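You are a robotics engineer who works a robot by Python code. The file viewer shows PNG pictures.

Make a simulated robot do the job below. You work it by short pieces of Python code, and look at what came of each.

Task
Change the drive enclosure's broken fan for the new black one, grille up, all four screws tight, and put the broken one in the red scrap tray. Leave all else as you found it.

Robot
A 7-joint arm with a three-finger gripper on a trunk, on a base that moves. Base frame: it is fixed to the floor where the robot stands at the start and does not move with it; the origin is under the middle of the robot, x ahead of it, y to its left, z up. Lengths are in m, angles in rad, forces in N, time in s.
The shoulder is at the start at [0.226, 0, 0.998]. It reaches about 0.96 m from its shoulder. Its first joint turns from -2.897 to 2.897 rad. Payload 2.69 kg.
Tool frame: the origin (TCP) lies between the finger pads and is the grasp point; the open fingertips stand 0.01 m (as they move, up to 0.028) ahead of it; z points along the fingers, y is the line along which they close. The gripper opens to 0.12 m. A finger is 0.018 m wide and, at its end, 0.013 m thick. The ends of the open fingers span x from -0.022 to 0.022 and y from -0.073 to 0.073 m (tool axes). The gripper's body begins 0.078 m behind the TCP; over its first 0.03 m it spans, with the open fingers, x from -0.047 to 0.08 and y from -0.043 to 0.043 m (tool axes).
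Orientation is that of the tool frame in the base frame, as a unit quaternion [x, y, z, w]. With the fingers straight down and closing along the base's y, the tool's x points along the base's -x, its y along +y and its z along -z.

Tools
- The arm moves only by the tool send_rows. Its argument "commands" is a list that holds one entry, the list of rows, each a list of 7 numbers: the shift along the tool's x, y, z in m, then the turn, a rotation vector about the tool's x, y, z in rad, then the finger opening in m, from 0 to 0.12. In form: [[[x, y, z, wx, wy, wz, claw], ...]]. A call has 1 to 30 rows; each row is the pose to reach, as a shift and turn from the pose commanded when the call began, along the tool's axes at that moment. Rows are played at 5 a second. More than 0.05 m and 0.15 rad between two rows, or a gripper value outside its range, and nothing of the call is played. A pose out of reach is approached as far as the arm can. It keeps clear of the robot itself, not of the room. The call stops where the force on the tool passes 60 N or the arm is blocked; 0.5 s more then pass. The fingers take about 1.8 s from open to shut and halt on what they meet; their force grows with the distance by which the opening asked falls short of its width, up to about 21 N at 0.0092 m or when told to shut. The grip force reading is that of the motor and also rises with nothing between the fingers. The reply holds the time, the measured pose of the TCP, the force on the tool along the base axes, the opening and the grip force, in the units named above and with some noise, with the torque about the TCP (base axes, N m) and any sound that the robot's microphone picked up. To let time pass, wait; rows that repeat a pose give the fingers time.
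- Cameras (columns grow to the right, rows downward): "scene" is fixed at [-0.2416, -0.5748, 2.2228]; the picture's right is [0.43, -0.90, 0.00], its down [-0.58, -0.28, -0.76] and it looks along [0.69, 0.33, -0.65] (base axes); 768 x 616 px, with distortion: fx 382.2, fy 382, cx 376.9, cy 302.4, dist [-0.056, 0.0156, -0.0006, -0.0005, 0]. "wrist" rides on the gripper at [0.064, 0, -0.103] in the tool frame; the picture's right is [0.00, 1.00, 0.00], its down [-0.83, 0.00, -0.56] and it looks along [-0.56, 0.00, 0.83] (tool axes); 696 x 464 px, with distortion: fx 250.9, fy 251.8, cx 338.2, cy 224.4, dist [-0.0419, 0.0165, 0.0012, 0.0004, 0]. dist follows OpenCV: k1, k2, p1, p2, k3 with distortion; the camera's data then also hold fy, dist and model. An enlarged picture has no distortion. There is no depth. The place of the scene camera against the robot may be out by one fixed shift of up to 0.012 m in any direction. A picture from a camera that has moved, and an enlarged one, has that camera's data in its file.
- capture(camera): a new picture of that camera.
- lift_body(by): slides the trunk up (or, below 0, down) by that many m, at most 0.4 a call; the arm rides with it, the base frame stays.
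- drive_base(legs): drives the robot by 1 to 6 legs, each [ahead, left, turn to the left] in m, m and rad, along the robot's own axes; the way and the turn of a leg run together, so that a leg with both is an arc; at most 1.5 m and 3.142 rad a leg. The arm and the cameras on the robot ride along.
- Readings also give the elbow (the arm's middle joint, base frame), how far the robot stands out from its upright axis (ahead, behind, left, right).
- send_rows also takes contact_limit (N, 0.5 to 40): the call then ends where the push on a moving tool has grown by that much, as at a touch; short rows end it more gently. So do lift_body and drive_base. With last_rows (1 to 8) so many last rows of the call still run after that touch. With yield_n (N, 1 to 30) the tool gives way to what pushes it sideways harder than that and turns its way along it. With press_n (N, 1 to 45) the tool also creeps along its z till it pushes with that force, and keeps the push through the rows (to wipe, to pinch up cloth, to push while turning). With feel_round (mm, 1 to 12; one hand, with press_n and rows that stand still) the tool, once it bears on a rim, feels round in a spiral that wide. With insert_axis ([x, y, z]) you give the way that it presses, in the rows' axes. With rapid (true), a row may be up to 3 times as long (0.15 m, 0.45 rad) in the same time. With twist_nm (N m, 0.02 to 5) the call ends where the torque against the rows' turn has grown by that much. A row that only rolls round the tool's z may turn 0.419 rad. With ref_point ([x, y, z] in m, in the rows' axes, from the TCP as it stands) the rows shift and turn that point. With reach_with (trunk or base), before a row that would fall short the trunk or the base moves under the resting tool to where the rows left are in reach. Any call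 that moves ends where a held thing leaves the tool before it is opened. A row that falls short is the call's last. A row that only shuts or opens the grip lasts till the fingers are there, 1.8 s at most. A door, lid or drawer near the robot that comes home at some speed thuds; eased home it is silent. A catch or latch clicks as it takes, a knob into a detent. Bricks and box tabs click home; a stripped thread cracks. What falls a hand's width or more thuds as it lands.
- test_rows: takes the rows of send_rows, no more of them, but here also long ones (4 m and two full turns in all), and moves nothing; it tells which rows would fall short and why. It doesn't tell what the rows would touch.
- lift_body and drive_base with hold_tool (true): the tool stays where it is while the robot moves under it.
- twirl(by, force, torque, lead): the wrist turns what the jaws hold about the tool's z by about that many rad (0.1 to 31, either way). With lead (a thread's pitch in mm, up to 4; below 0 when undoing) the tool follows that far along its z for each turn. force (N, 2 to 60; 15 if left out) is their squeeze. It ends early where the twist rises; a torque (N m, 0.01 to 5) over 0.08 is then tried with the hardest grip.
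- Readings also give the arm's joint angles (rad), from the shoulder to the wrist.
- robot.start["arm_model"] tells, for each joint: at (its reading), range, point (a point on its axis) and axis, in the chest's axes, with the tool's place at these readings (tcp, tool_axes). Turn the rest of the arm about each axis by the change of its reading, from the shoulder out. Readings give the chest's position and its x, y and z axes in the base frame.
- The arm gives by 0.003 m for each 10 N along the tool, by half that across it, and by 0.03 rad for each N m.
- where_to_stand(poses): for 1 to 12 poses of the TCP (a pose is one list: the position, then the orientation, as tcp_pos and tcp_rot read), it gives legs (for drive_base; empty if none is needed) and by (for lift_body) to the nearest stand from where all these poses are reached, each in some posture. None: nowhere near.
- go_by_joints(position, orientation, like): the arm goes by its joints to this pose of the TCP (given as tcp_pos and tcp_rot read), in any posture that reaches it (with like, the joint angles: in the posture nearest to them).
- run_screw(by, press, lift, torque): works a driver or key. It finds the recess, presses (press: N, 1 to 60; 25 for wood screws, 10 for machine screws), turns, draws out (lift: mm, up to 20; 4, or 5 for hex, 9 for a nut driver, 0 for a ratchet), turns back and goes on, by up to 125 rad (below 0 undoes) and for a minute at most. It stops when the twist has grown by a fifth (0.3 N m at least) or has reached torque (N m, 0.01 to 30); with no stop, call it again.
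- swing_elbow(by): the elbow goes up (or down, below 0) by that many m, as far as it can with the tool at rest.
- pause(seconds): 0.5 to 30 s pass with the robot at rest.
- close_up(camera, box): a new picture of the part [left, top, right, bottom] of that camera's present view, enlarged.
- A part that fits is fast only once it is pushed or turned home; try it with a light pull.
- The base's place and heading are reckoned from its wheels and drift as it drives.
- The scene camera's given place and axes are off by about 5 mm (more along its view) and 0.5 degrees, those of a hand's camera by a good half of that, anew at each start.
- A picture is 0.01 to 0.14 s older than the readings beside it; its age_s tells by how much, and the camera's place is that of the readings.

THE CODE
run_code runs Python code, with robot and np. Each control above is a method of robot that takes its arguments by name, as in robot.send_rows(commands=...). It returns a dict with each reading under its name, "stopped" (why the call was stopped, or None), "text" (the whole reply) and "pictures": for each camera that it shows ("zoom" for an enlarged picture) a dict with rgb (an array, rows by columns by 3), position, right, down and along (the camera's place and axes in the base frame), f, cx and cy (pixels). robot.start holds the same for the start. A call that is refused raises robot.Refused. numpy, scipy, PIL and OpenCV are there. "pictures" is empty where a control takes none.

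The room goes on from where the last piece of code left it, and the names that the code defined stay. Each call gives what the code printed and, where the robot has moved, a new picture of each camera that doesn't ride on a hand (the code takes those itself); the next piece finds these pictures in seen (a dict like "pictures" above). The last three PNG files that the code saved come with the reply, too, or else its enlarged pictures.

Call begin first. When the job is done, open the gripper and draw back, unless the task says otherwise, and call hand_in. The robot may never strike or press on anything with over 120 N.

Request:
begin()

```text
The code runs in /workdir/runs/start0.
time: 0.0
tcp_pos: [0.5721, 0.0568, 1.0594]
tcp_rot: [0.0, 1.0, 0.0, 0.001]
force: [0.5, 0.3, 0.7]
moment: [0.02, 0.0, -0.01]
opening: 0.1198
grasp_force: 0.2
joint angles: [-1.276, 1.957, 0.967, 1.963, 0.946, 1.92, 2.22]
elbow: [0.3476, 0.3019, 1.1511]
trunk travel left (down, up): [-0.575, 0.038]
robot x, y, heading: [-0.0007, 0.001, 0.0]
stands out: [0.622, 0.306, 0.375, 0.306]
chest position: [0.1248, 0.0001, 0.9982]
chest axes: [[1.0, 0.0, 0.0], [0.0, 1.0, 0.0], [0.0, 0.0, 1.0]]
at 0 s; pictures: scene
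```

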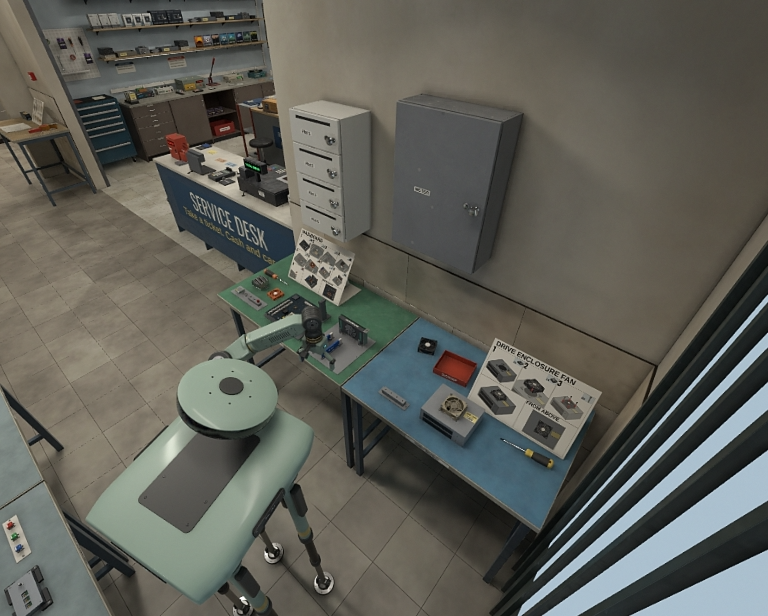

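```python
print(robot.start.keys())
print(robot.start['arm_model'])
r=robot.close_up(camera='scene',box=[360,320,610,500])
from PIL import Image
Image.fromarray(r['pictures']['zoom']['rgb']).save('a.png')
r=robot.close_up(camera='scene',box=[465,330,605,465])
Image.fromarray(r['pictures']['zoom']['rgb']).save('b.png')
r=robot.close_up(camera='scene',box=[370,330,500,450])
Image.fromarray(r['pictures']['zoom']['rgb']).save('c.png')
print({k:v for k,v in r['pictures']['zoom'].items() if k!='rgb'})
print({k:v for k,v in robot.start['pictures']['scene'].items() if k!='rgb'})
```

```text
dict_keys(['stopped', 'text', 'time', 'tcp_pos', 'tcp_rot', 'force', 'moment', 'opening', 'grasp_force', 'joint angles', 'elbow', 'trunk travel left (down, up)', 'robot x, y, heading', 'stands out', 'chest position', 'chest axes', 'pictures', 'arm_model'])
{'at': [-1.27653, 1.95739, 0.96604, 1.96262, 0.94579, 1.92039, 2.21988], 'range': [[-2.86234, 2.86234], [-1.15192, 2.16421], [-2.56563, 2.56563], [0.03491, 2.56563], [-2.86234, 2.86234], [-2.00713, 2.00713], [-3.00197, 3.00197]], 'point': [[0.1, 0.0, 0.1], [0.1, 0.0, 0.0], [0.129, 0.0957, 0.0407], [0.2223, 0.3034, 0.1543], [0.3062, 0.2401, 0.2132], [0.4452, 0.0569, 0.297], [0.4452, 0.0569, 0.227]], 'axis': [[0.0, 0.0, -1.0], [0.957, -0.2901, 0.0], [0.2687, 0.8864, 0.377], [0.634, 0.1319, -0.762], [0.5676, -0.7486, 0.3427], [0.7969, 0.6041, -0.0002], [0.0, -0.0004, -1.0]], 'slides': [False, False, False, False, False, False, False], 'tcp': [0.4452, 0.0568, 0.0616], 'tool_axes': [[-1.0, 0.0004, 0.0], [0.0004, 1.0, -0.0004], [0.0, -0.0004, -1.0]]}
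{'position': array([-0.2416, -0.5748,  2.2228]), 'right': array([ 0.4315, -0.9021,  0.    ]), 'down': array([-0.584 , -0.2793, -0.7622]), 'along': array([ 0.6876,  0.3289, -0.6474]), 'f': 1921.0, 'cx': 87.4, 'cy': -138.7, 'age_s': 0.052}
{'position': array([-0.2416, -0.5748,  2.2228]), 'right': array([ 0.4315, -0.9021,  0.    ]), 'down': array([-0.584 , -0.2793, -0.7622]), 'along': array([ 0.6876,  0.3289, -0.6474]), 'f': 382.2, 'cx': 376.9, 'cy': 302.4, 'fy': 382.0, 'dist': array([-0.056 ,  0.0156, -0.0006, -0.0005,  0.    ]), 'model': 'radial', 'age_s': 0.052}
at 0 s; pictures: a.png, b.png, c.png
```

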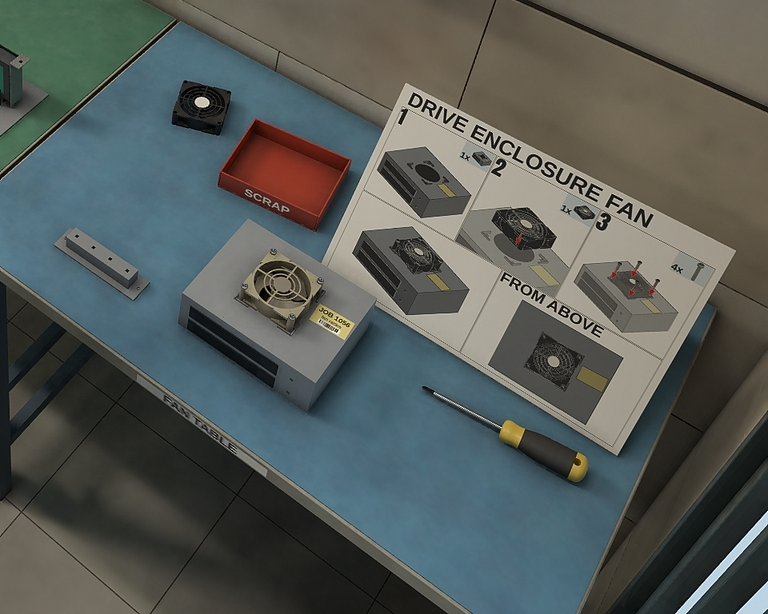

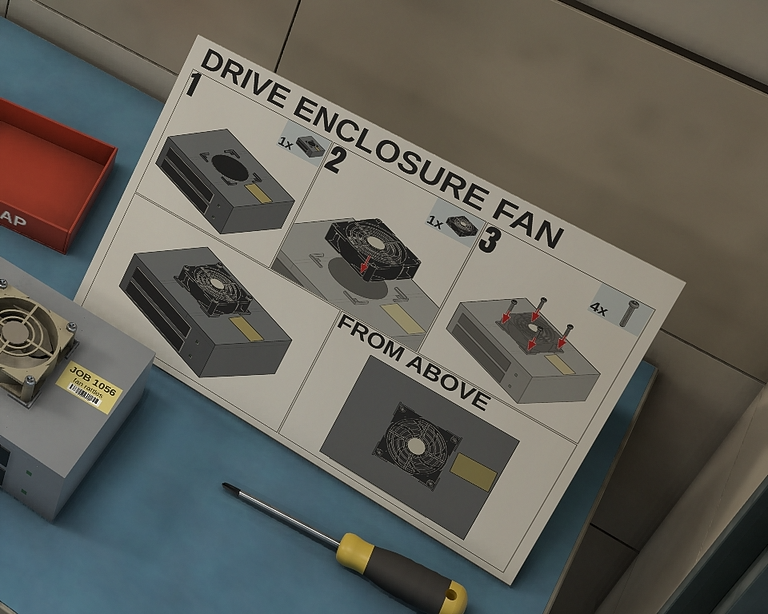

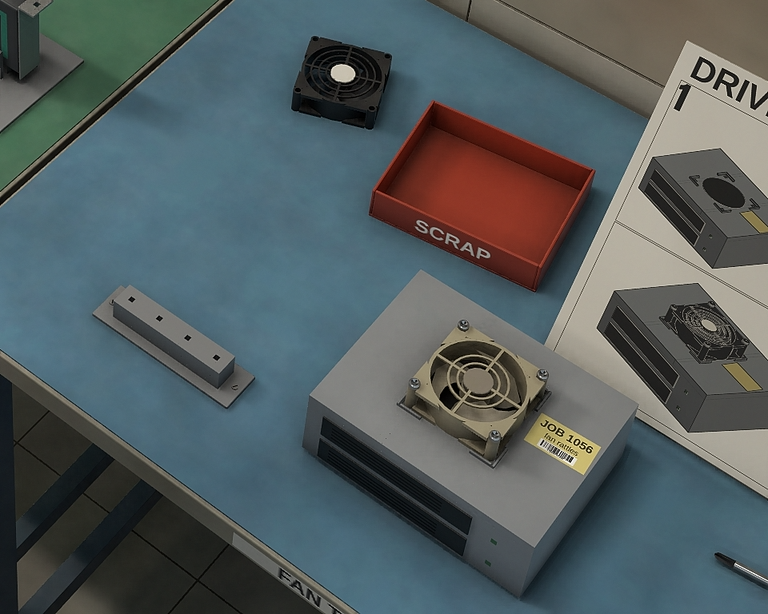

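```python
import cv2, time
from scipy.spatial.transform import Rotation as Rot
np.set_printoptions(precision=4,suppress=True,linewidth=150)
def ray(p,u,v):
    if 'dist' in p and p['dist'] is not None:
        K=np.array([[p['f'],0,p['cx']],[0,p.get('fy',p['f']),p['cy']],[0,0,1]])
        x,y=cv2.undistortPointsIter(np.array([[[u,v]]],float),K,np.array(p['dist'],float),None,None,(3,50,1e-9))[0,0]
    else:
        x=(u-p['cx'])/p['f'];y=(v-p['cy'])/p.get('fy',p['f'])
    d=np.array(p['along'])+x*np.array(p['right'])+y*np.array(p['down'])
    return np.array(p['position']),d/np.linalg.norm(d)
def onz(p,u,v,z):
    o,d=ray(p,u,v); return o+d*(z-o[2])/d[2]
def proj(p,X):
    X=np.atleast_2d(X)-np.array(p['position'])
    c=np.stack([X@p['right'],X@p['down'],X@p['along']],1)
    K=np.array([[p['f'],0,p['cx']],[0,p.get('fy',p['f']),p['cy']],[0,0,1]])
    d=np.array(p['dist'],float) if 'dist' in p else np.zeros(5)
    return cv2.projectPoints(c,np.zeros(3),np.zeros(3),K,d)[0][:,0]
def tri(obs):
    A=np.zeros((3,3));b=np.zeros(3);R=[]
    for p,u,v in obs:
        o,d=ray(p,u,v);M=np.eye(3)-np.outer(d,d);A+=M;b+=M@o;R.append((o,M))
    X=np.linalg.solve(A,b)
    return X,[round(float(np.linalg.norm(M@(X-o))),5) for o,M in R]
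def save(p,n):
    Image.fromarray(p['rgb'] if isinstance(p,dict) else p).save(n)
S0=robot.start['pictures']['scene']
for z in (0.7,0.75,0.8):
    print(z)
    for n,(u,v) in dict(tblFL=(342,386),tblFR=(540,531),tblBL=(419,318),stand=(394,397),fan=(427,346),tray=(454,368),encl=(461,447),tip=(501,439),handle=(553,465)).items():
        print(n,onz(S0,u,v,z))
print(onz(S0,360,474,0),onz(S0,487,581,0))
r=robot.capture(camera='wrist'); print(r['text']); save(r['pictures']['wrist'],'a.png')
print({k:v for k,v in r['pictures']['wrist'].items() if k!='rgb'})
r=robot.close_up(camera='scene',box=[80,280,400,616]);save(r['pictures']['zoom'],'b.png')
```

```text
0.7
tblFL [0.7299 0.0797 0.7   ]
tblFR [ 0.4638 -0.9014  0.7   ]
tblBL [ 1.3547 -0.0855  0.7   ]
stand [ 0.7806 -0.1765  0.7   ]
fan [ 1.1628 -0.2048  0.7   ]
tray [ 1.0767 -0.3834  0.7   ]
encl [ 0.6664 -0.5405  0.7   ]
tip [ 0.777  -0.6891  0.7   ]
handle [ 0.7486 -0.9132  0.7   ]
0.75
tblFL [0.698  0.0582 0.75  ]
tblFR [ 0.4406 -0.8907  0.75  ]
tblBL [ 1.3023 -0.1016  0.75  ]
stand [ 0.747  -0.1896  0.75  ]
fan [ 1.1167 -0.217   0.75  ]
tray [ 1.0334 -0.3896  0.75  ]
encl [ 0.6366 -0.5416  0.75  ]
tip [ 0.7436 -0.6853  0.75  ]
handle [ 0.7161 -0.9021  0.75  ]
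0.8
tblFL [0.6661 0.0367 0.8   ]
tblFR [ 0.4174 -0.8799  0.8   ]
tblBL [ 1.2498 -0.1177  0.8   ]
stand [ 0.7135 -0.2026  0.8   ]
fan [ 1.0706 -0.2291  0.8   ]
tray [ 0.9901 -0.3959  0.8   ]
encl [ 0.6068 -0.5428  0.8   ]
tip [ 0.7101 -0.6816  0.8   ]
handle [ 0.6836 -0.891   0.8   ]
[ 0.6594 -0.0331  0.    ] [ 0.4429 -0.8478  0.    ]
taken
{'position': array([0.5067, 0.0563, 1.1635]), 'right': array([-0.0027,  1.    , -0.0009]), 'down': array([0.831 , 0.0027, 0.5561]), 'along': array([ 0.5561,  0.0008, -0.831 ]), 'f': 250.9, 'cx': 338.2, 'cy': 224.4, 'fy': 251.8, 'dist': array([-0.0419,  0.0165,  0.0012,  0.0004,  0.    ]), 'model': 'radial', 'age_s': 0.028}
at 0 s; pictures: a.png, b.png
```

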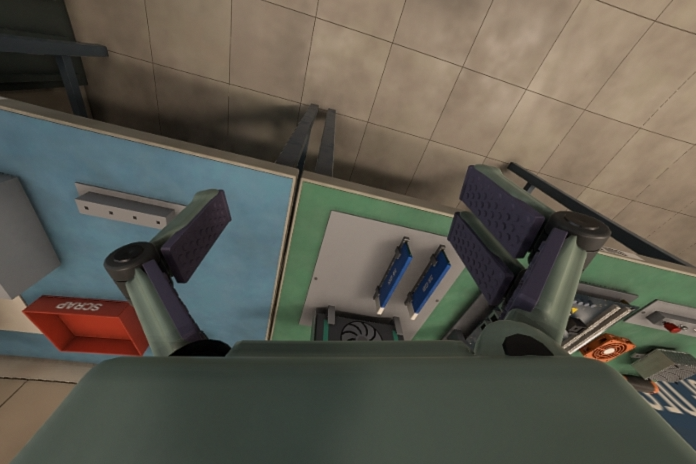

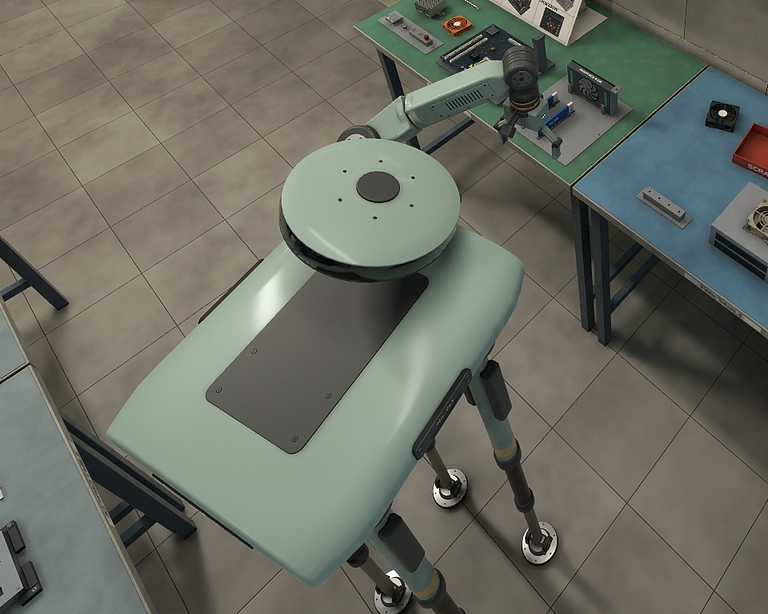

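```python
W0=robot.capture(camera='wrist')['pictures']['wrist']
print(tri([(S0,341,386.5),(W0,299,170)]))
z1=robot.close_up(camera='wrist',box=[60,150,200,250])['pictures']['zoom'];save(z1,'a.png')
z2=robot.close_up(camera='scene',box=[370,378,420,418])['pictures']['zoom'];save(z2,'b.png')
z3=robot.close_up(camera='scene',box=[425,380,490,435])['pictures']['zoom'];save(z3,'c.png')
```

```text
(array([0.6204, 0.009 , 0.8696]), [0.00256, 0.00256])
at 0 s; pictures: a.png, b.png, c.png
```

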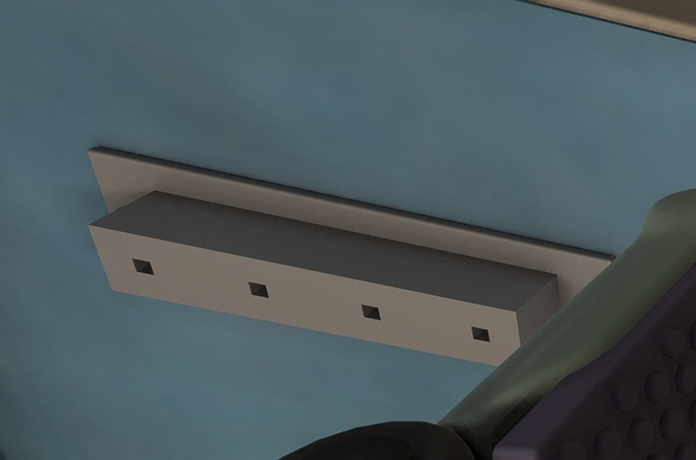

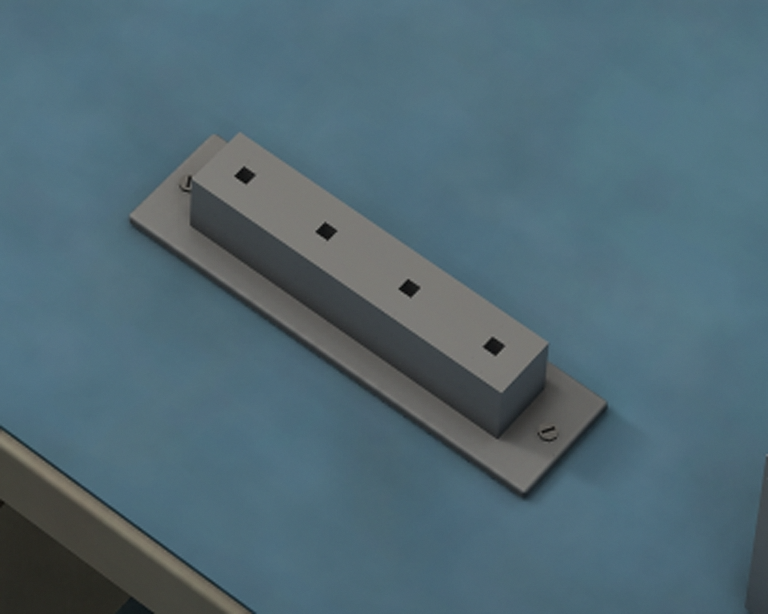

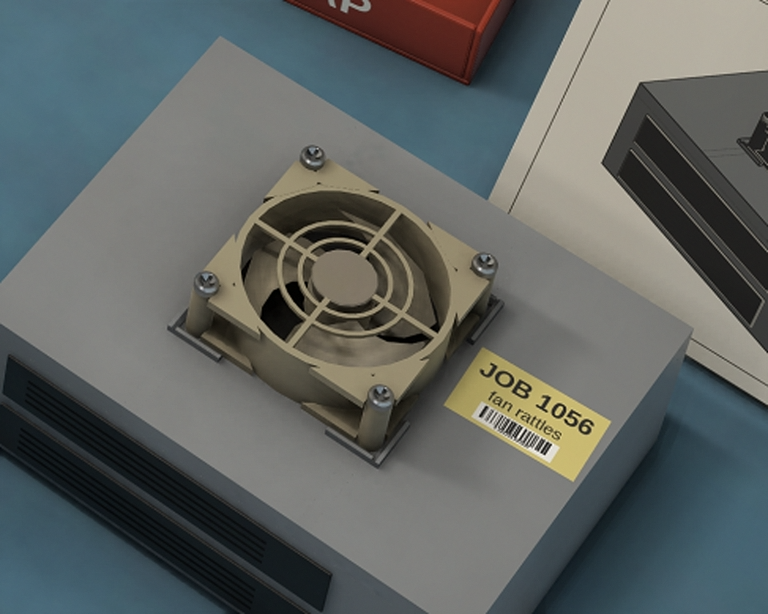

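```python
for a,b in zip([(480.5,334),(371,313),(259,290),(143,267)],[(245,175),(326,231),(409,288),(493,346)]):
    print(tri([(z1,*a),(z2,*b)]))
print(tri([(z1,88,149),(z2,525,492)]))
z=0.865
for n,(u,v) in dict(tblFL=(342,386),tblFR=(540,531),tblBL=(419,318),stand=(394,397),fan=(427,346),tray=(454,368),encl=(461,447),tip=(501,439),handle=(553,465),sheetL=(470,399),sheetR=(563,459)).items():
    print(n,onz(S0,u,v,z))
for uv in [(313,155),(485,263),(380,396),(206,282)]:
    print(onz(z3,*uv,0.97))
```

```text
(array([ 0.679 , -0.1781,  0.8925]), [0.00536, 0.00536])
(array([ 0.6723, -0.2068,  0.8916]), [0.00565, 0.00565])
(array([ 0.6654, -0.2357,  0.8906]), [0.00569, 0.00569])
(array([ 0.6582, -0.2646,  0.89  ]), [0.00584, 0.00584])
(array([ 0.6335, -0.2861,  0.8662]), [0.00596, 0.00596])
tblFL [0.6247 0.0088 0.865 ]
tblFR [ 0.3873 -0.866   0.865 ]
tblBL [ 1.1817 -0.1386  0.865 ]
stand [ 0.6698 -0.2196  0.865 ]
fan [ 1.0107 -0.2449  0.865 ]
tray [ 0.9339 -0.4041  0.865 ]
encl [ 0.568  -0.5442  0.865 ]
tip [ 0.6667 -0.6767  0.865 ]
handle [ 0.6413 -0.8765  0.865 ]
sheetL [ 0.7985 -0.5162  0.865 ]
sheetR [ 0.6817 -0.9083  0.865 ]
[ 0.71   -0.4469  0.97  ]
[ 0.6918 -0.5154  0.97  ]
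[ 0.6236 -0.4973  0.97  ]
[ 0.6417 -0.4289  0.97  ]
at 0 s; pictures: none, as the robot has not moved
```

```python
LAST={'r':robot.start}
def upd(r):
    if 'tcp_pos' in r: LAST['r']=r
    return r
def show(r):
    print('t',r['time'],'p',np.array(r['tcp_pos']),'q',np.array(r['tcp_rot']),'F',r['force'],'M',r['moment'],'op',r['opening'],'g',r['grasp_force'],'stop',r['stopped'])
r=upd(robot.drive_base(legs=[[-0.01,-0.29,0],[0,0,-0.265]]))
print(r['text'])
W=robot.capture(camera='wrist')['pictures']['wrist'];save(W,'a.png')
```

```text
time: 3.8
tcp_pos: [0.5583, -0.3777, 1.0601]
tcp_rot: [0.133, 0.991, 0.0, 0.0]
force: [0.5, -0.2, 0.8]
moment: [-0.04, -0.02, -0.01]
opening: 0.1198
grasp_force: 0.1
joint angles: [-1.276, 1.958, 0.967, 1.963, 0.946, 1.92, 2.22]
elbow: [0.4072, -0.0799, 1.1535]
trunk travel left (down, up): [-0.575, 0.038]
robot x, y, heading: [-0.0082, -0.2792, -0.268]
stands out: [0.622, 0.306, 0.375, 0.306]
chest position: [0.1127, -0.3141, 0.9987]
chest axes: [[0.9644, -0.2643, 0.0001], [0.2643, 0.9644, -0.0002], [0.0, 0.0002, 1.0]]
at 4 s; pictures: scene, a.png
```

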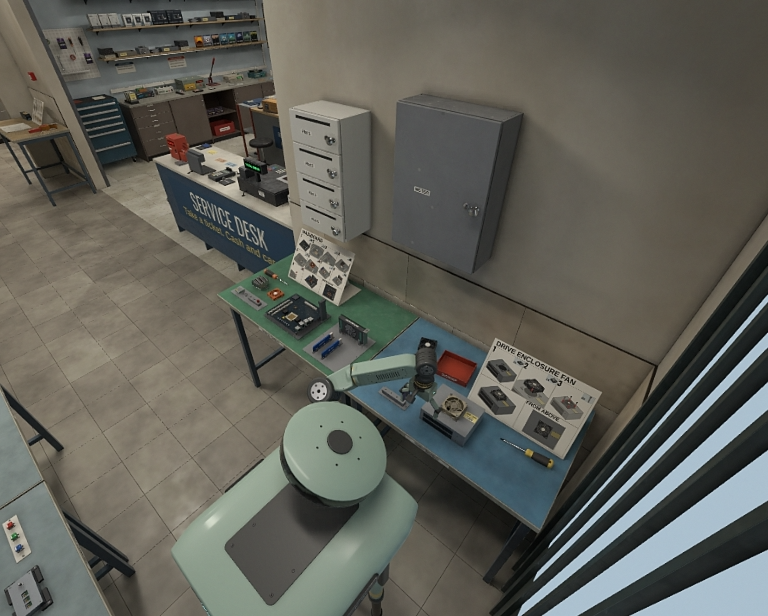

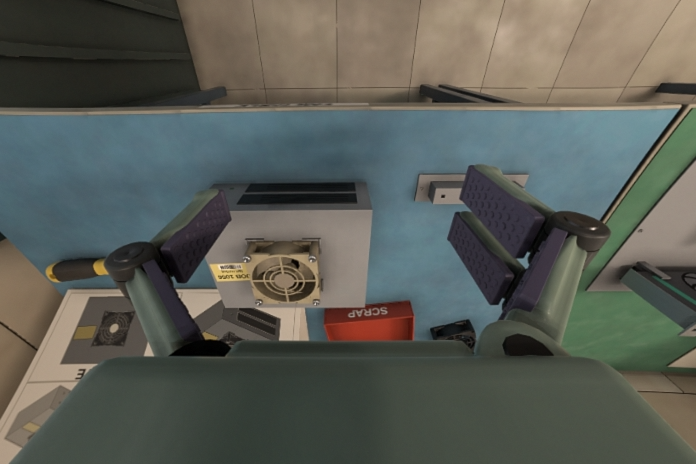

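```python
H=-0.268
RT=Rot.from_euler('z',H).as_matrix()
def B(p): return RT@np.array(p,float)     # table-aligned -> base
def T(p): return RT.T@np.array(p,float)
RD=RT@np.diag([-1.,1,-1])                 # fingers down, closing along table y
def ori(yaw=0,pitch=0,roll=0):
    # yaw about world z, pitch>0 tips the fingers forward (away from robot), roll about tool z
    return RT@Rot.from_euler('z',yaw).as_matrix()@Rot.from_euler('y',-pitch).as_matrix()@np.diag([-1.,1,-1])@Rot.from_euler('z',roll).as_matrix()
def cur():
    r=LAST['r']; return np.array(r['tcp_pos']),Rot.from_quat(r['tcp_rot']).as_matrix()
G={'op':0.12}
def rows_to(p,R,op=None,step=0.03,astep=0.12,hold=0):
    p0,R0=cur()
    if op is None: op=G['op']
    if R is None: R=R0
    d=R0.T@(np.array(p)-p0); w=Rot.from_matrix(R0.T@R).as_rotvec()
    n=int(max(1,np.ceil(np.linalg.norm(d)/step),np.ceil(np.linalg.norm(w)/astep)))
    rows=[[*map(float,d*i/n),*map(float,w*i/n),float(op)] for i in range(1,n+1)]
    return rows+[rows[-1]]*hold
def goto(p,R=None,op=None,step=0.03,astep=0.12,quiet=False,**kw):
    if op is not None: G['op']=op
    if R is None: R=cur()[1]
    for k in range(6):
        rows=rows_to(p,R,op,step,astep)
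        r=upd(robot.send_rows(commands=[rows[:30]],**kw))
        if len(rows)<=30 or r['stopped']: break
    if not quiet or r['stopped']: st(r)
    extra(r)
    return r
def extra(r):
    known=('time','tcp_pos','tcp_rot','force','moment','opening','grasp_force','joint angles','elbow','trunk travel','robot x','stands out','chest ')
    for l in r['text'].split('\n'):
        if not l.startswith(known): print('   >>',l)
def st(r=None):
    r=r or LAST['r']; R=Rot.from_quat(r['tcp_rot']).as_matrix()
    print('t',r['time'],'T',T(r['tcp_pos']),'z',T(R[:,2]),'y',T(R[:,1]),'F',np.round(T(r['force']),1),'M',np.round(T(r['moment']),2),'op',r['opening'],'g',r['grasp_force'],'stop',r['stopped'])
def test(p,R):
    rows=rows_to(p,R,step=0.2,astep=0.4)
    print(robot.test_rows(commands=[rows])['text'])
def wr(): return robot.capture(camera='wrist')['pictures']['wrist']
def zoom(cam,box): return robot.close_up(camera=cam,box=[int(b) for b in box])['pictures']['zoom']
def zoomat(cam,X,half=58):
    p=wr() if cam=='wrist' else S0
    u,v=proj(p,X)[0]; h,w=p['rgb'].shape[:2]
    hv=half*h/w
    u=np.clip(u,half,w-half);v=np.clip(v,hv,h-hv)
    return zoom(cam,[u-half,v-hv,u+half,v+hv])
def grip(op,n=1):
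    G['op']=op
    r=upd(robot.send_rows(commands=[[[0,0,0,0,0,0,op]]*n])); st(r); extra(r); return r
st()
FAN=np.array([0.667,-0.472,0.97]);print(T(FAN))
za=zoomat('wrist',FAN,60);save(za,'a.png')
r=goto(B([0.74,-0.28,1.06]),ori())
zb=zoomat('wrist',FAN,80);save(zb,'b.png');save(wr(),'c.png')
```

```text
t 3.8 T [ 0.6384 -0.2164  1.0601] z [ 0.  0. -1.] y [-0.0012  1.      0.    ] F [ 0.5 -0.1  0.8] M [-0.03 -0.03 -0.01] op 0.1198 g 0.1 stop None
[ 0.7682 -0.2785  0.97  ]
t 5.1 T [ 0.7401 -0.2821  1.059 ] z [-0.0022  0.0017 -1.    ] y [0.0008 1.     0.0017] F [-0.2 -0.4  0.1] M [ 0.03  0.04 -0.02] op 0.1198 g 0.1 stop None
   >> joints allow a turn about the tool's z of: [0.698, -5.236]
at 5 s; pictures: scene, a.png, b.png, c.png
```

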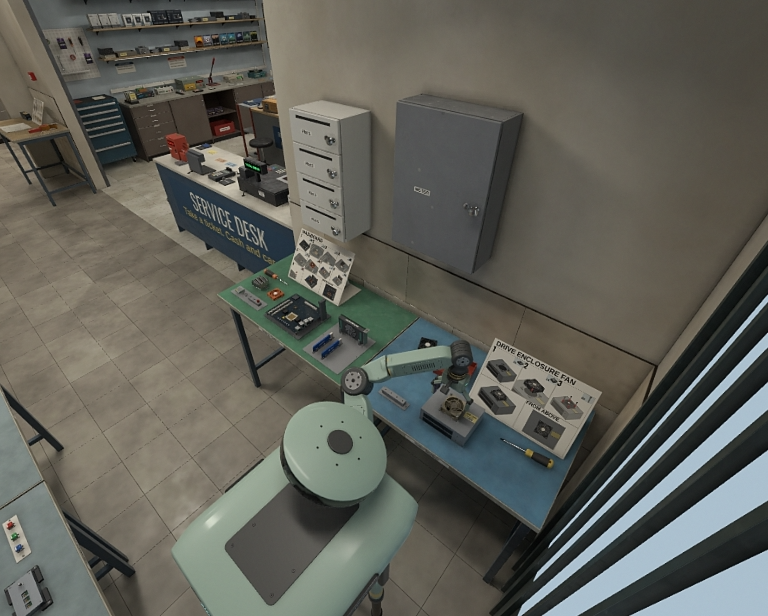

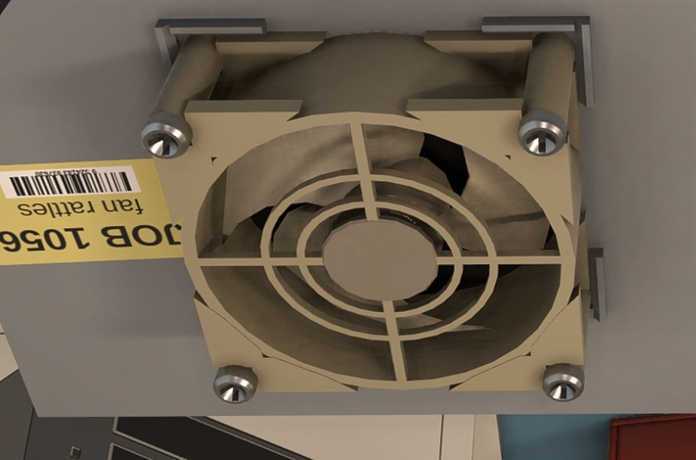

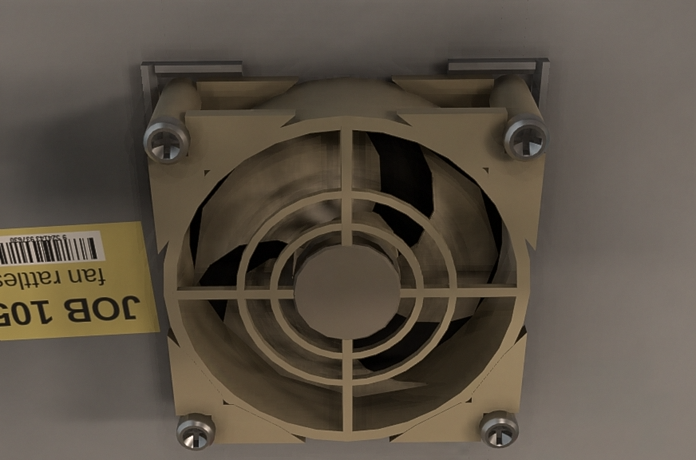

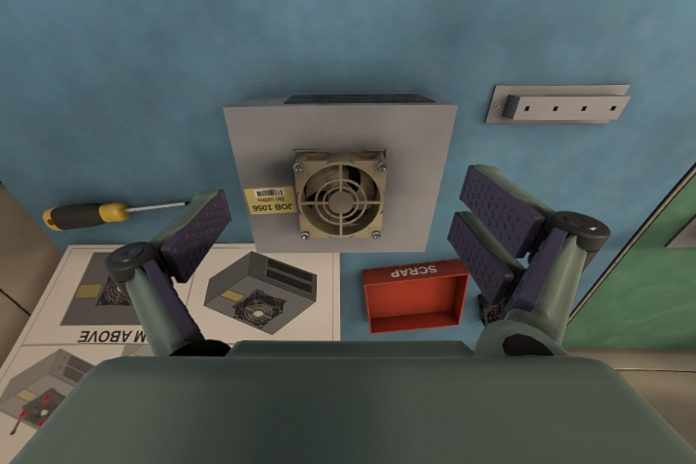

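```python
for a,b in zip([(166,137),(543,135),(234,386),(564,385)],[(166,143),(526,139),(195,433),(499,431)]):
    X,e=tri([(za,*a),(zb,*b)]);print(T(X),e)
r=goto(B([0.745,-0.275,1.01]),ori())
zc=zoomat('wrist',B([0.768,-0.275,0.965]),80);save(zc,'a.png')
zd=zoomat('wrist',B([0.733,-0.24,0.965]),25);save(zd,'b.png')
r=goto(B([0.70,-0.275,1.06]),ori(),quiet=True)
r=goto(B([0.72,-0.58,1.06]),ori(),quiet=True)
r=goto(B([0.72,-0.58,1.0]),ori())
W=wr();save(W,'c.png')
```

```text
[ 0.7539 -0.3145  0.9596] [0.00068, 0.00068]
[ 0.7529 -0.2432  0.9596] [0.00079, 0.00079]
[ 0.8245 -0.3136  0.9602] [0.00064, 0.00064]
[ 0.8241 -0.2423  0.9599] [0.00077, 0.00077]
t 5.8 T [ 0.7459 -0.2758  1.0099] z [-0.0022  0.0017 -1.    ] y [0.0008 1.     0.0017] F [-0.2  0.1  0.3] M [-0.01 -0.01  0.03] op 0.1198 g 0.1 stop None
   >> joints allow a turn about the tool's z of: [0.698, -5.236]
   >> joints allow a turn about the tool's z of: [0.873, -5.236]
   >> joints allow a turn about the tool's z of: [1.222, -4.712]
t 10.5 T [ 0.7231 -0.5792  0.9993] z [ 0.0011 -0.0079 -1.    ] y [ 0.0008  1.     -0.0079] F [-0.4 -0.   0.1] M [0. 0. 0.] op 0.1198 g 0.1 stop None
   >> joints allow a turn about the tool's z of: [1.222, -4.712]
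at 10 s; pictures: scene, a.png, b.png, c.png
```

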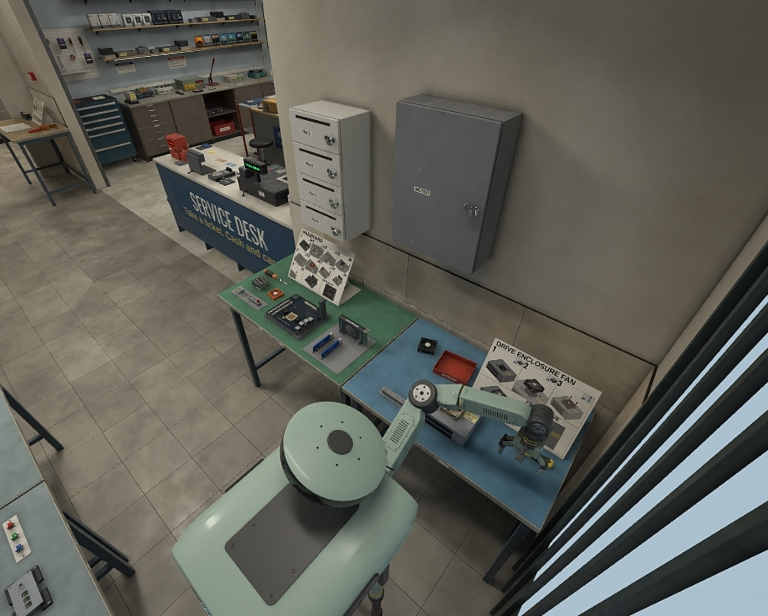

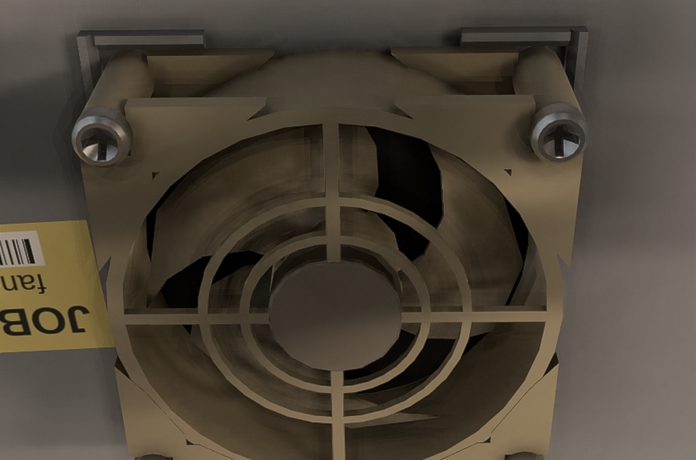

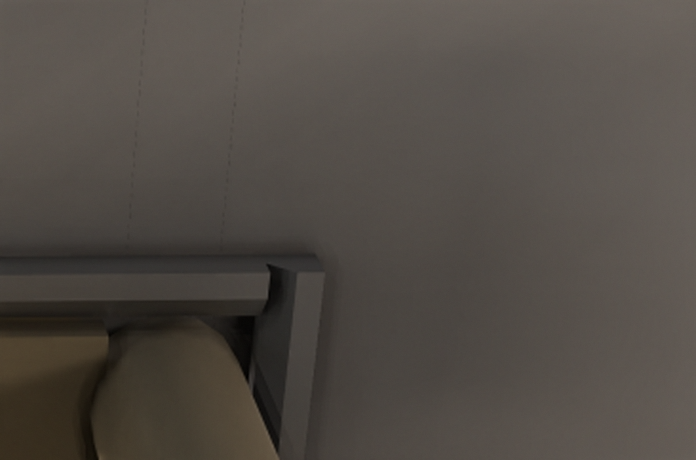

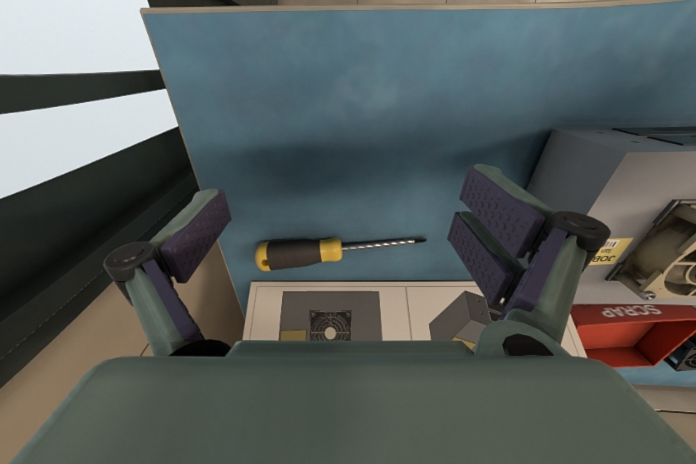

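```python
W_d0=W
d1=zoom('wrist',[245,190,437,318]);save(d1,'a.png')
r=goto(B([0.78,-0.60,0.97]),ori())
W_d1=wr()
d2=zoom('wrist',[225,110,480,280]);save(d2,'b.png');save(W_d1,'c.png')
```

```text
t 11.5 T [ 0.7793 -0.5997  0.9703] z [-0.0099 -0.0013 -1.    ] y [ 0.0008  1.     -0.0013] F [-0.3 -1.1 -0.4] M [-0.01 -0.04  0.01] op 0.1198 g 0.1 stop None
   >> joints allow a turn about the tool's z of: [1.047, -4.887]
at 11 s; pictures: scene, a.png, b.png, c.png
```

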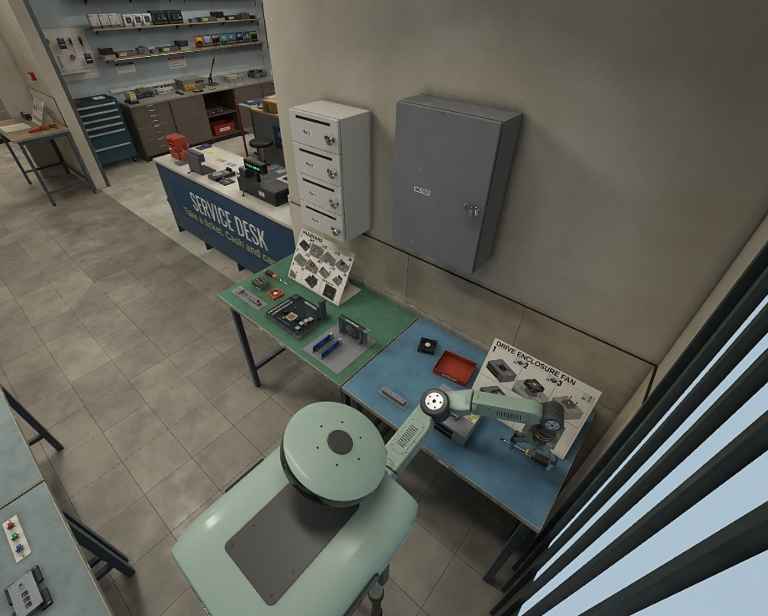

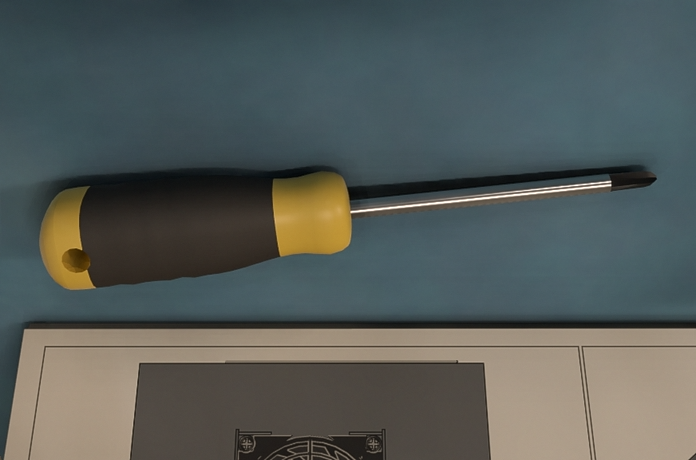

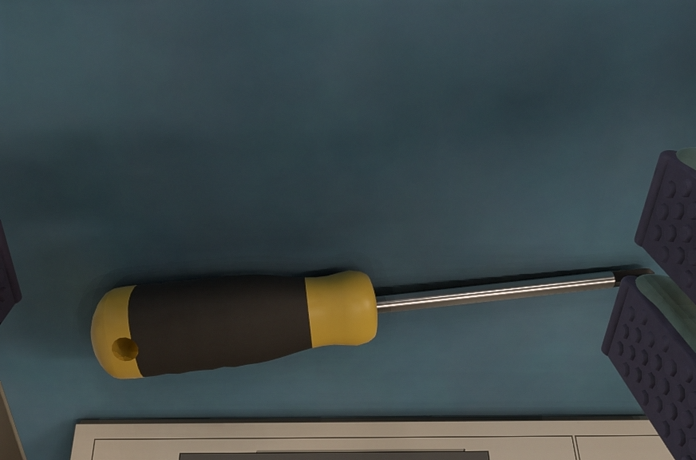

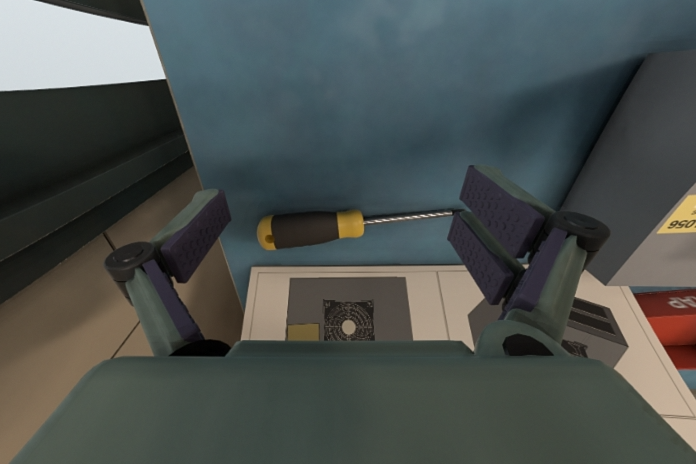

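```python
for a,b in [((611,183),(614,279)),((351,205),(376,302.5)),((76,260),(125,349)),((40,243),(91,337)),((24,329),(76,424)),((579,346),(576,436))]:
    X,e=tri([(d1,*a),(d2,*b)]);print(T(X),e)
r=goto(B([0.70,-0.58,1.06]),ori(),quiet=True)
r=goto(B([0.70,-0.035,1.06]),ori(),quiet=True)
r=goto(B([0.70,-0.035,0.96]),ori())
W=wr();save(W,'a.png')
z=zoom('wrist',[222,130,454,285]);save(z,'b.png')
```

```text
[ 0.841  -0.4871  0.8635] [0.00022, 0.00022]
[ 0.853  -0.5741  0.8613] [0.00024, 0.00024]
[ 0.8585 -0.6648  0.8841] [0.00079, 0.00079]
[ 0.8611 -0.6802  0.8731] [0.00088, 0.00088]
[ 0.919  -0.7011  0.8578] [0.0008, 0.0008]
[ 0.912  -0.4882  0.8712] [0.00035, 0.00035]
   >> joints allow a turn about the tool's z of: [1.222, -4.712]
   >> joints allow a turn about the tool's z of: [0.175, -0.524]
t 18.3 T [ 0.6996 -0.0337  0.9589] z [-0.0023  0.0017 -1.    ] y [-0.0012  1.      0.0017] F [0.3 0.2 0.2] M [-0.01 -0.04  0.03] op 0.1198 g 0.0 stop None
   >> joints allow a turn about the tool's z of: [0.175, -1.222]
at 18 s; pictures: scene, a.png, b.png
```

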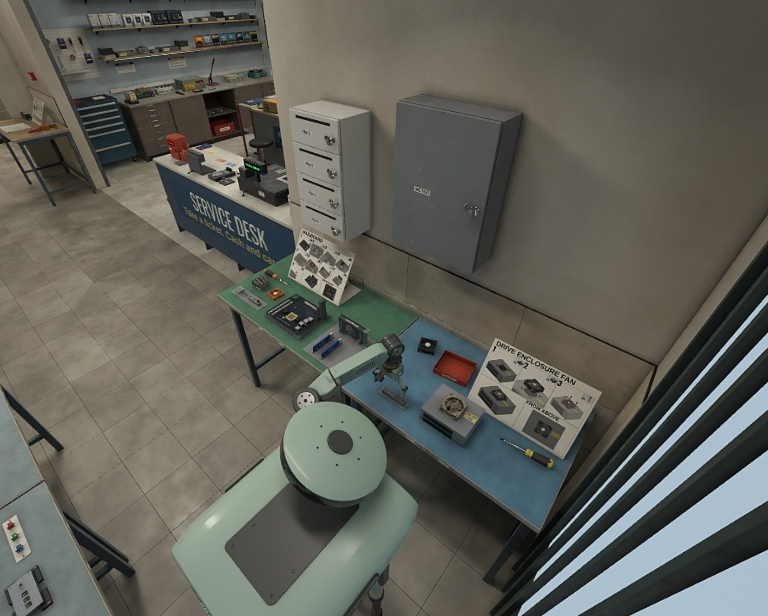

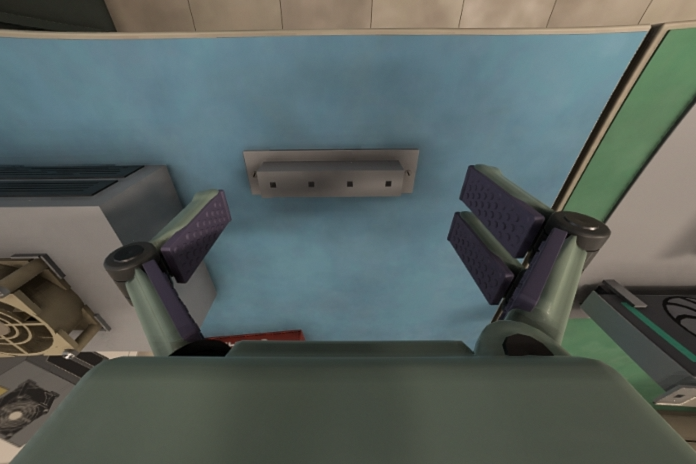

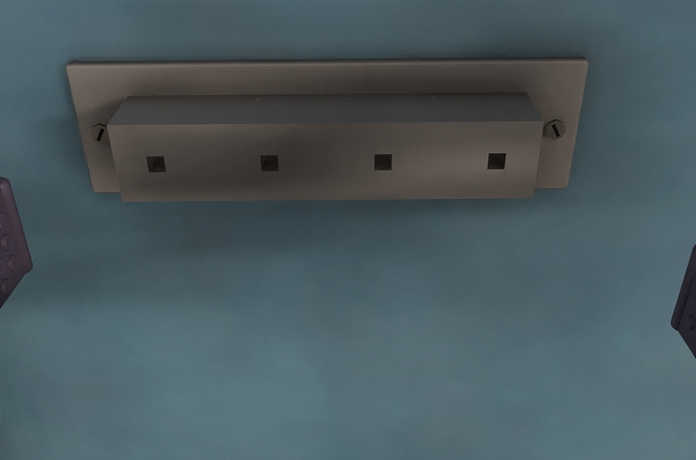

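```python
def pose(p,R): return [*map(float,p),*map(float,Rot.from_matrix(R).as_quat())]
SC=[np.array(x) for x in [[0.7535,-0.3145,0.96],[0.753,-0.2432,0.96],[0.8245,-0.3136,0.96],[0.8241,-0.2423,0.96]]]
for h in (0.15,0.18,0.21):
    print(h,robot.where_to_stand(poses=[pose(B(s+[0,0,h]),ori()) for s in SC])['text'])
test(B([0.79,-0.28,1.14]),ori())
HOLES=[onz(z,*uv,0.885) for uv in [(156,164),(269,163),(383,162),(497,161)]]
print([T(h) for h in HOLES])
print(LAST['r']['text'])
```

```text
0.15 legs: [[0.075, 0.0, 0.0]]
by: 0.0
0.18 legs: [[0.15, 0.0, 0.0]]
by: 0.0
0.21 legs: None
by: None
every row is in reach
[array([ 0.717 , -0.0842,  0.885 ]), array([ 0.7166, -0.0542,  0.885 ]), array([ 0.7162, -0.0241,  0.885 ]), array([0.7158, 0.0061, 0.885 ])]
time: 18.3
tcp_pos: [0.6657, -0.2178, 0.9589]
tcp_rot: [0.133, 0.991, 0.001, -0.001]
force: [0.3, 0.1, 0.2]
moment: [-0.02, -0.04, 0.03]
opening: 0.1198
grasp_force: 0.0
joint angles: [-1.457, 1.833, 1.271, 1.766, 1.25, 1.806, 2.756]
elbow: [0.3715, -0.0337, 1.1032]
joints allow a turn about the tool's z of: [0.175, -1.222]
trunk travel left (down, up): [-0.575, 0.038]
robot x, y, heading: [-0.0081, -0.2793, -0.268]
stands out: [0.68, 0.306, 0.408, 0.306]
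chest position: [0.1126, -0.3144, 0.9987]
chest axes: [[0.9643, -0.2647, 0.0001], [0.2647, 0.9643, 0.0001], [-0.0001, -0.0001, 1.0]]
at 18 s; pictures: scene
```

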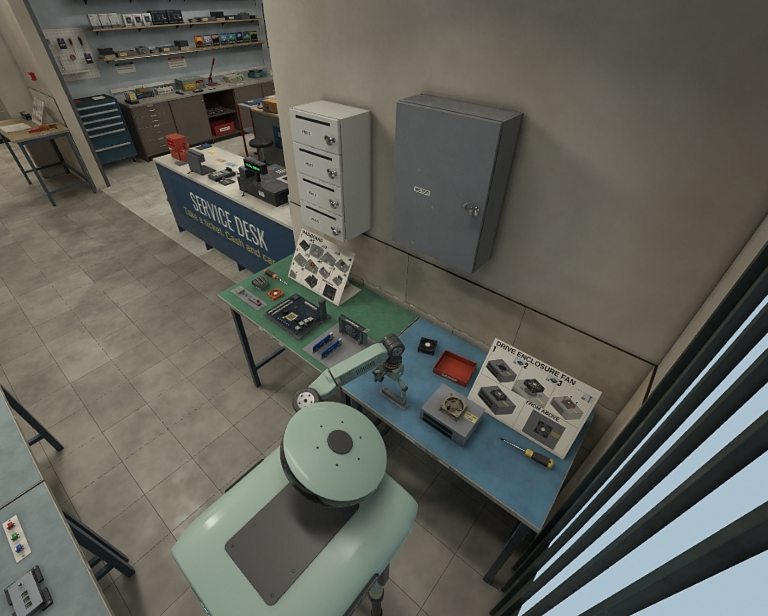

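```python
def holes_in(zp,pts,win=28):
    g=cv2.cvtColor(zp['rgb'],cv2.COLOR_RGB2GRAY).astype(float); out=[]
    for u,v in proj(zp,pts):
        u=int(u);v=int(v)
        if not(win<u<g.shape[1]-win and win<v<g.shape[0]-win): out.append(None);continue
        s=cv2.GaussianBlur(g[v-win:v+win,u-win:u+win],(0,0),0.8)
        bg=np.median(s); m=(s<bg*0.72).astype(np.uint8)
        n,lab,stt,c=cv2.connectedComponentsWithStats(m)
        best=None
        for i in range(1,n):
            x,y,w,h,a=stt[i]
            if a<60 or x==0 or y==0 or x+w>=2*win or y+h>=2*win: continue
            cnt=cv2.convexHull(np.argwhere(lab==i)[:,::-1].astype(np.int32)); mm=cv2.moments(cnt)
            cc=np.array([mm['m10']/mm['m00'],mm['m01']/mm['m00']])
            if best is None or a>best[0]: best=(a,cc)
        out.append(None if best is None else best[1]+[u-win,v-win])
    return out
CAL=[]
C0=np.mean(HOLES,0)
def calview():
    r=upd(robot.pause(seconds=0.5))
    zp=zoomat('wrist',C0,95)
    hs=holes_in(zp,np.array(HOLES))
    CAL.append((r,zp,hs)); im=zp['rgb'].copy()
    for h in hs:
        if h is not None: cv2.circle(im,tuple(int(round(x)) for x in h),3,(255,0,0),-1)
    return cv2.resize(im,(348,232))
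_ex=extra
def extra(r):
    known=('time','tcp_pos','tcp_rot','force','moment','opening','grasp_force','joint angles','elbow','trunk travel','robot x','stands out','chest ','joints allow')
    for l in r['text'].split('\n'):
        if not l.startswith(known): print('   >>',l)
ims=[calview()]
for (dx,dy,zz,yaw,pitch) in [(0.03,0,0.93,0,0),(-0.04,0,0.94,0,0),(0,0.0,1.0,0,0),(0,0,0.95,0.6,0),(0,0,0.95,1.1,0),(-0.02,0.0,0.95,0.3,0.3),(0,-0.02,0.95,-0.15,0.0),(0.03,0.0,0.95,0,-0.12)]:
    r=goto(B([0.715+dx,-0.039+dy,zz]),ori(yaw,pitch))
    ims.append(calview())
save(np.vstack([np.hstack(ims[i:i+3]) for i in (0,3,6)]),'a.png')
```

```text
t 19.6 T [ 0.7452 -0.0399  0.9309] z [ 0.0008 -0.0059 -1.    ] y [ 0.0008  1.     -0.0059] F [ 0.1 -0.1 -0.2] M [ 0.02 -0.03 -0.02] op 0.1198 g 0.0 stop None
t 21.1 T [ 0.6745 -0.0401  0.9393] z [ 0.0037  0.0025 -1.    ] y [0.0008 1.     0.0025] F [-0.5  0.2  0.4] M [-0.02  0.   -0.01] op 0.1198 g 0.0 stop None
t 22.7 T [ 0.7146 -0.0389  1.0013] z [-0.0042  0.0015 -1.    ] y [0.0028 1.     0.0014] F [-0.3  0.1  0.2] M [-0.03  0.    0.02] op 0.1198 g 0.2 stop None
t 24.7 T [ 0.7173 -0.0386  0.9503] z [-0.0018 -0.0008 -1.    ] y [-0.5676  0.8233  0.0003] F [-0.1 -0.5  0.3] M [ 0.03 -0.01  0.03] op 0.1198 g 0.0 stop None
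t 26.6 T [ 0.7131 -0.0391  0.9491] z [ 0.  0. -1.] y [-0.8922  0.4516  0.    ] F [-0.9  0.8 -0.1] M [ 0.02 -0.03  0.02] op 0.1198 g 0.1 stop None
t 29.1 T [ 0.696  -0.0391  0.9502] z [ 0.2817  0.0864 -0.9556] y [-0.2957  0.9553 -0.0008] F [ 0.9 -0.2 -0.5] M [ 0.02 -0.01  0.01] op 0.1198 g 0.2 stop None
t 30.9 T [ 0.7136 -0.0596  0.9498] z [-0.0001  0.002  -1.    ] y [0.1544 0.988  0.002 ] F [0.  0.2 0. ] M [-0.04 -0.01  0.01] op 0.1198 g 0.1 stop None
t 32.3 T [ 0.7434 -0.0401  0.9502] z [-0.1197 -0.0085 -0.9928] y [-0.0073  0.9999 -0.0077] F [-0.1 -0.9 -0.4] M [ 0.01  0.   -0.02] op 0.1198 g 0.0 stop None
at 33 s; pictures: scene, a.png
```

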